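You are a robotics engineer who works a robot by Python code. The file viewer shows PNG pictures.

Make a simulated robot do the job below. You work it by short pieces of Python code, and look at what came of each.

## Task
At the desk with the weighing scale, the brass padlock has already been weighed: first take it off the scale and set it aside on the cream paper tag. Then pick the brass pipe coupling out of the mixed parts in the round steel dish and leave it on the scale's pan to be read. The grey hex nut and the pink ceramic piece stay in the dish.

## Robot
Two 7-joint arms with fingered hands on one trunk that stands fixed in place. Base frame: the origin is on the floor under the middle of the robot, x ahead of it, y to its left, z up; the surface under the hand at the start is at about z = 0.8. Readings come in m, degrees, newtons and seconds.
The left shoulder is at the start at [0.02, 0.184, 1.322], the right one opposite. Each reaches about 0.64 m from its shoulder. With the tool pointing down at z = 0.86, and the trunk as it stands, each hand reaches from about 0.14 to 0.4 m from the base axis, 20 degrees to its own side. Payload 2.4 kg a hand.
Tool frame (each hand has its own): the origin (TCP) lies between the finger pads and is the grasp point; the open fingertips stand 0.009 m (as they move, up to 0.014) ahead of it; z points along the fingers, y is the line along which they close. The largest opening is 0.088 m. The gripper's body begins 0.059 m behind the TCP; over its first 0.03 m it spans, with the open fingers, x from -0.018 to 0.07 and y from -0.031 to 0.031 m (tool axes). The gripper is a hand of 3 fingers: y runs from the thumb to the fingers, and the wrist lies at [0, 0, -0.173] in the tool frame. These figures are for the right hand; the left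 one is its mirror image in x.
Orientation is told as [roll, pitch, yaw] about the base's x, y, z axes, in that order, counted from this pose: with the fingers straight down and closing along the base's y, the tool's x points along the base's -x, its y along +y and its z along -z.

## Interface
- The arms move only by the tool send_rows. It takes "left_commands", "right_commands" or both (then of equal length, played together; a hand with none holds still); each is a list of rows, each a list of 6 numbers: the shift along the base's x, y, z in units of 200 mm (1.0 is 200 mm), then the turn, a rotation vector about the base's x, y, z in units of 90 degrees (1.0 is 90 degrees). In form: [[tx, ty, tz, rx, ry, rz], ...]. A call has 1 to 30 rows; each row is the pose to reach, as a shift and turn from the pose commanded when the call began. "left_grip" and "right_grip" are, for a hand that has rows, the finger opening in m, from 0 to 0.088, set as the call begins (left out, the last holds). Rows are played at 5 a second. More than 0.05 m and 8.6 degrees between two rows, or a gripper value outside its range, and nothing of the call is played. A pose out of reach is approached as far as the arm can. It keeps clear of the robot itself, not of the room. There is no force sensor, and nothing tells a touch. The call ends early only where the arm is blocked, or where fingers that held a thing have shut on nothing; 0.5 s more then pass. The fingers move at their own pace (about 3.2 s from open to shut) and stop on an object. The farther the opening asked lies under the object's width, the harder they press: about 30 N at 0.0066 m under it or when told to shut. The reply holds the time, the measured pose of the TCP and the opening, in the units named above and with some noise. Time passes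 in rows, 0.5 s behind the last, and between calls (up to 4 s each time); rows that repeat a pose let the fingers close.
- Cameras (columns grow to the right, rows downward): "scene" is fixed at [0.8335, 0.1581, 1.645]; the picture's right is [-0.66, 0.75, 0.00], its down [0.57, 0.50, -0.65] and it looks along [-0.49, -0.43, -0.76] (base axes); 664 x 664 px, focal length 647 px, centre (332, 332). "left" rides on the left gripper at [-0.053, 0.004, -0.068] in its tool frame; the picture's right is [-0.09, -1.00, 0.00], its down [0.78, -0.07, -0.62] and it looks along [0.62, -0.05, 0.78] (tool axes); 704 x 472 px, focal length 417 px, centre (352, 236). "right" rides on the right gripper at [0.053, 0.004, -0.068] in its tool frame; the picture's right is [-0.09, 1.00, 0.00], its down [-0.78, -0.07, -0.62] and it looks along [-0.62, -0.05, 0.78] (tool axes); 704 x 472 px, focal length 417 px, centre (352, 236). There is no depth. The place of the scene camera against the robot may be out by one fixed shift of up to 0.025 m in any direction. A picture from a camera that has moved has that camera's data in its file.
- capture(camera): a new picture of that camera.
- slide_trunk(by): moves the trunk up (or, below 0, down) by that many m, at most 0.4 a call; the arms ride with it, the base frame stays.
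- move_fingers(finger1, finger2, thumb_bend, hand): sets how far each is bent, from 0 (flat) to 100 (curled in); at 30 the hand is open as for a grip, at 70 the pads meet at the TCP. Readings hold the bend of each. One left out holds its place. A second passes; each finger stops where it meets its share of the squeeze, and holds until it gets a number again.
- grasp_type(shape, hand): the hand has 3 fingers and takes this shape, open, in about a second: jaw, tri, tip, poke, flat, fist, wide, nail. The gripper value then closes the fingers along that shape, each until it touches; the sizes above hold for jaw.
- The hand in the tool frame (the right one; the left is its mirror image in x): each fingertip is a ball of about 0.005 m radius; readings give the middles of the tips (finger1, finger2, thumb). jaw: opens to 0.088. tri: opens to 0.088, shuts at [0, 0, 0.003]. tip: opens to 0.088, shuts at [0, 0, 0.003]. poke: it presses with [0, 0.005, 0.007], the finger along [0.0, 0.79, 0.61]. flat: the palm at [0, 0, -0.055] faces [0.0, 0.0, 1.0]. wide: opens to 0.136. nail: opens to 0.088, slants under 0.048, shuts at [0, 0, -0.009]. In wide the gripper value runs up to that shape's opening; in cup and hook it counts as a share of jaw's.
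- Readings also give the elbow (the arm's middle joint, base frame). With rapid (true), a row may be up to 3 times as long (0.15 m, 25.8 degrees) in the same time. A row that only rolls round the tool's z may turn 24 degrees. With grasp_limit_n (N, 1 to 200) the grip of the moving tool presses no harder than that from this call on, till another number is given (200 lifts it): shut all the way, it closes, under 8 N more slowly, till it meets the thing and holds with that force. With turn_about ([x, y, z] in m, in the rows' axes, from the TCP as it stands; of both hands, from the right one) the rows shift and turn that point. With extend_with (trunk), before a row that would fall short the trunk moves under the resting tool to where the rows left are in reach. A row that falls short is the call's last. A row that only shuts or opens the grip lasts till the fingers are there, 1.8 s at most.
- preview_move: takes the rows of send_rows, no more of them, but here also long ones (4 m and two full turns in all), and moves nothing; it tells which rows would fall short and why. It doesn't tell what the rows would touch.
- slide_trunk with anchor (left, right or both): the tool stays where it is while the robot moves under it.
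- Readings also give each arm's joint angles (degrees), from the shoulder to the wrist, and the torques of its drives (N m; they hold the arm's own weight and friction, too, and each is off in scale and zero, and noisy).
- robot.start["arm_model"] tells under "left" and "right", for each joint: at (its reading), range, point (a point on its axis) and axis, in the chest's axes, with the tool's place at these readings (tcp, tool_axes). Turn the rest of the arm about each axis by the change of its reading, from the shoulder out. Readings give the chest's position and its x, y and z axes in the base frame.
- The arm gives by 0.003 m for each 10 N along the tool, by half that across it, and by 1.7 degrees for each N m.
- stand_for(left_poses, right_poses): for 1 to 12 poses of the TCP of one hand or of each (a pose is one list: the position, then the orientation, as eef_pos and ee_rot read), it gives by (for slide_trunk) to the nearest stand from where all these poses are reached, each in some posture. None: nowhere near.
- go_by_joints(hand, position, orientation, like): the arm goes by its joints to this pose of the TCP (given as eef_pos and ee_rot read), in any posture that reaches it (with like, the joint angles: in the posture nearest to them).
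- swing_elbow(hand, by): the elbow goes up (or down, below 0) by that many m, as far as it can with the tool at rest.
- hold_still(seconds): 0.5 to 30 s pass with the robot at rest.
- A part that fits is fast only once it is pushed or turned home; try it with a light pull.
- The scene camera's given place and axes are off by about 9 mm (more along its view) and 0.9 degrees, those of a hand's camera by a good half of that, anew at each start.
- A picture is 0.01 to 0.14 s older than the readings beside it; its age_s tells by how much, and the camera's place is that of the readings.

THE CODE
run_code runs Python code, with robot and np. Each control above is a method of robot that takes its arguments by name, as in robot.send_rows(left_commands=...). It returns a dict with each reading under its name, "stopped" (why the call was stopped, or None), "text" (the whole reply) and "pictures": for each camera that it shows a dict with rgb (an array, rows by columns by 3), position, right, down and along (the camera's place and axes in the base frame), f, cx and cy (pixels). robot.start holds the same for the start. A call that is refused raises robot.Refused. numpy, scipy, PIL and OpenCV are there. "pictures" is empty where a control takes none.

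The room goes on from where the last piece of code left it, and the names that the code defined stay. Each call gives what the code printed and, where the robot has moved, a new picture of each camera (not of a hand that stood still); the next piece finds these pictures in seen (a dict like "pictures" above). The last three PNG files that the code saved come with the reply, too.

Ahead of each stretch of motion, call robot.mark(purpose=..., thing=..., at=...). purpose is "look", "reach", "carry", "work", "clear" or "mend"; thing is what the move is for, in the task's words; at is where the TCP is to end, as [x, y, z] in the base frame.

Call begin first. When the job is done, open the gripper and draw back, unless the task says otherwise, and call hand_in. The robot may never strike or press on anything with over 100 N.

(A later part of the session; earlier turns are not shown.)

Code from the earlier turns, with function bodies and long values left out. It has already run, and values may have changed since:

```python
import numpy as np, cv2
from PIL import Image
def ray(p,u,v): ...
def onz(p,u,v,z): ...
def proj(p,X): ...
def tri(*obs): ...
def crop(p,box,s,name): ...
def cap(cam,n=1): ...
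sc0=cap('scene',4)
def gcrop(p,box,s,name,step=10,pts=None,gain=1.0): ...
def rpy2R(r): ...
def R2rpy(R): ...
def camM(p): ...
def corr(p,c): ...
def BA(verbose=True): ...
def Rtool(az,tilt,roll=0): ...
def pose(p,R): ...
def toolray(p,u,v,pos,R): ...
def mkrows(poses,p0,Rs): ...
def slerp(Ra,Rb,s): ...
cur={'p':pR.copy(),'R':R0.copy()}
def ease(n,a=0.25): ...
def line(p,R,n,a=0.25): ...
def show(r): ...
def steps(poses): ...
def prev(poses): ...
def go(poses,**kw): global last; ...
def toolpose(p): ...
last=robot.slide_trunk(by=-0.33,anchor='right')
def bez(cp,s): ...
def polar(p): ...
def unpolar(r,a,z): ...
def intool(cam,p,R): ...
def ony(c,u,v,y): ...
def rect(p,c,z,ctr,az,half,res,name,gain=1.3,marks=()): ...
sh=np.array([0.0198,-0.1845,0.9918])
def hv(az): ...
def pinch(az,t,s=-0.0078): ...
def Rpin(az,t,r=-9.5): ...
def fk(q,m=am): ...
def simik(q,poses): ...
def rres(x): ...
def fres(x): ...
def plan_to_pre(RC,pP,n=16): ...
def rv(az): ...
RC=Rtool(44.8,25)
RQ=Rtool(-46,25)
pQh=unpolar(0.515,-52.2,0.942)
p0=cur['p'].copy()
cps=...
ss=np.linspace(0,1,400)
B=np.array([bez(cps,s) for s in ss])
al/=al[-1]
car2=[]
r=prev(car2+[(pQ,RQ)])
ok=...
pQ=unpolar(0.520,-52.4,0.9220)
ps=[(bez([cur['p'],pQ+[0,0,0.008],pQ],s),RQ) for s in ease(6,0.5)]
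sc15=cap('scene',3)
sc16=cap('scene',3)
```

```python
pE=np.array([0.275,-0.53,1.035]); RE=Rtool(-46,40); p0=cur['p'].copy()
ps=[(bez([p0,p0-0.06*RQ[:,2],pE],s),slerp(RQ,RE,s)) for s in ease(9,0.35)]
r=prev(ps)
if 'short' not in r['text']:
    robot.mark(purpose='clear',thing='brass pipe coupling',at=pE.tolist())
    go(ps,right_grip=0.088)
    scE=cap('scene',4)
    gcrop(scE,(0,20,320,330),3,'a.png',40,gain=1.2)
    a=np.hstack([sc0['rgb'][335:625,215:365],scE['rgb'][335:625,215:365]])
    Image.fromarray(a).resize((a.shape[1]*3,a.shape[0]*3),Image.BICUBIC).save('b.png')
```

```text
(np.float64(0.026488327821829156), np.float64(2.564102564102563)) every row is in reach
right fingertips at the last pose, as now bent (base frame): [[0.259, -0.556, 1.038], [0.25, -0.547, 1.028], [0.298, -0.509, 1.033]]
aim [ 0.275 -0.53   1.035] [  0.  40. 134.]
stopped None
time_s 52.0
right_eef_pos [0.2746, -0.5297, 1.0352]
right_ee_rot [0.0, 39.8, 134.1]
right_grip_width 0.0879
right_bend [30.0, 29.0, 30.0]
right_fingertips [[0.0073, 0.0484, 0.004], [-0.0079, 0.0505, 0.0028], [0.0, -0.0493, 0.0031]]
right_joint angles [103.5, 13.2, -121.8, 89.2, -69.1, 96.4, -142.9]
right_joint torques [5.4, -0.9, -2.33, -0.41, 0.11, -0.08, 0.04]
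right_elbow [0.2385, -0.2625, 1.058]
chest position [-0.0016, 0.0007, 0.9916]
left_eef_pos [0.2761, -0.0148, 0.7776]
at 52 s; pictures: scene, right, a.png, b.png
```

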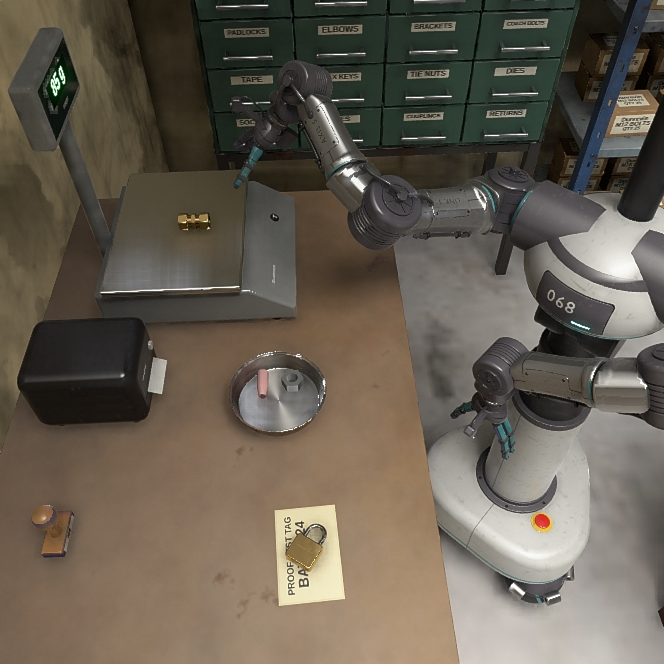

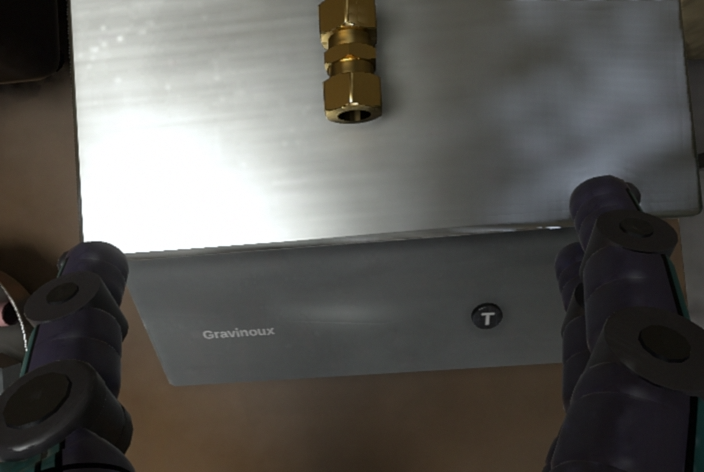

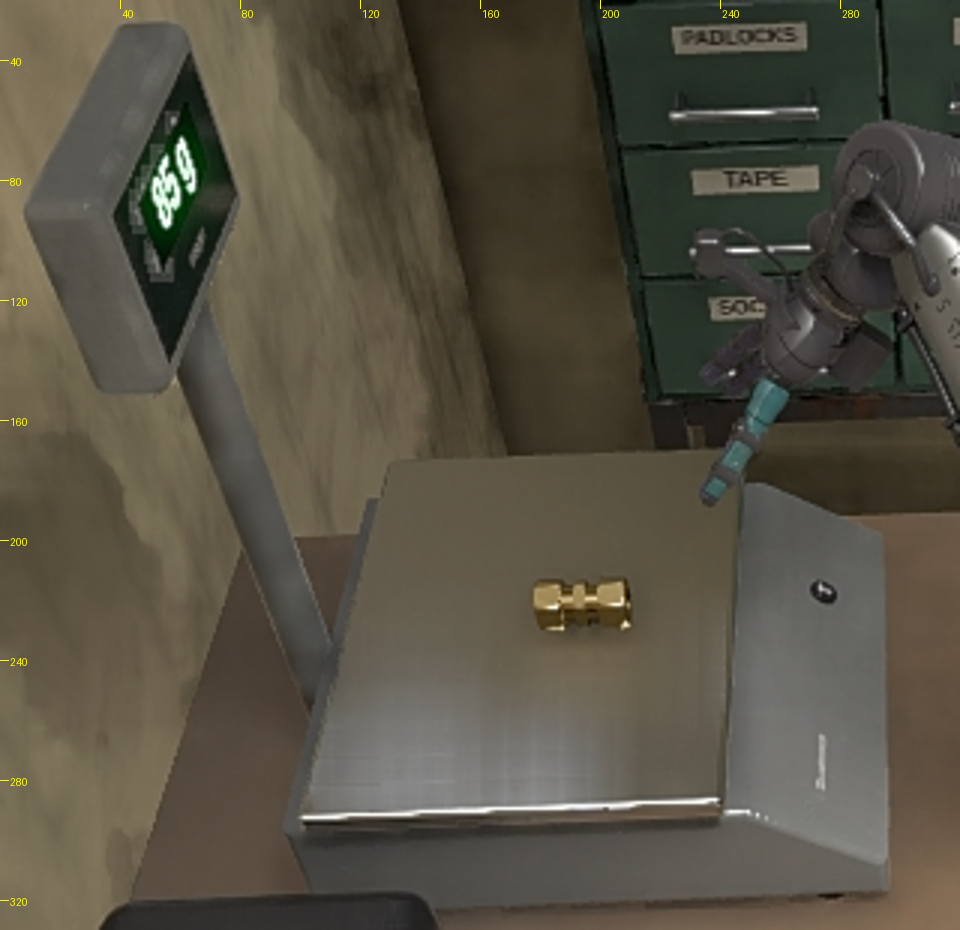

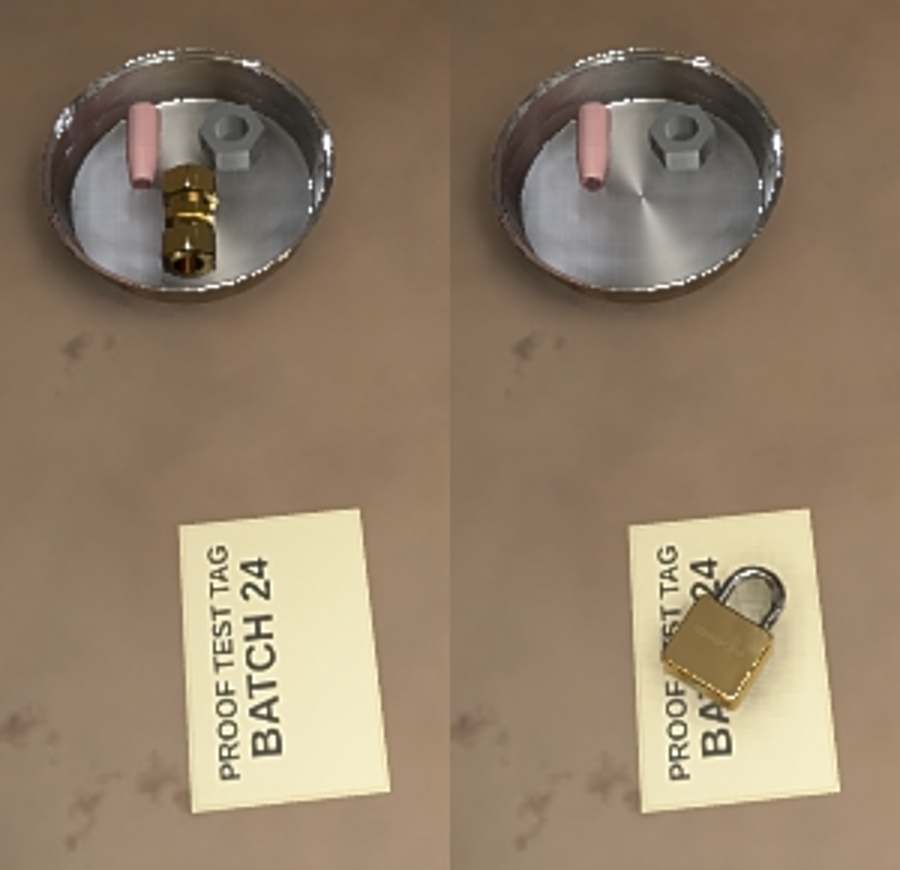

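Request:
hand_in()

```text
Handed in.
```

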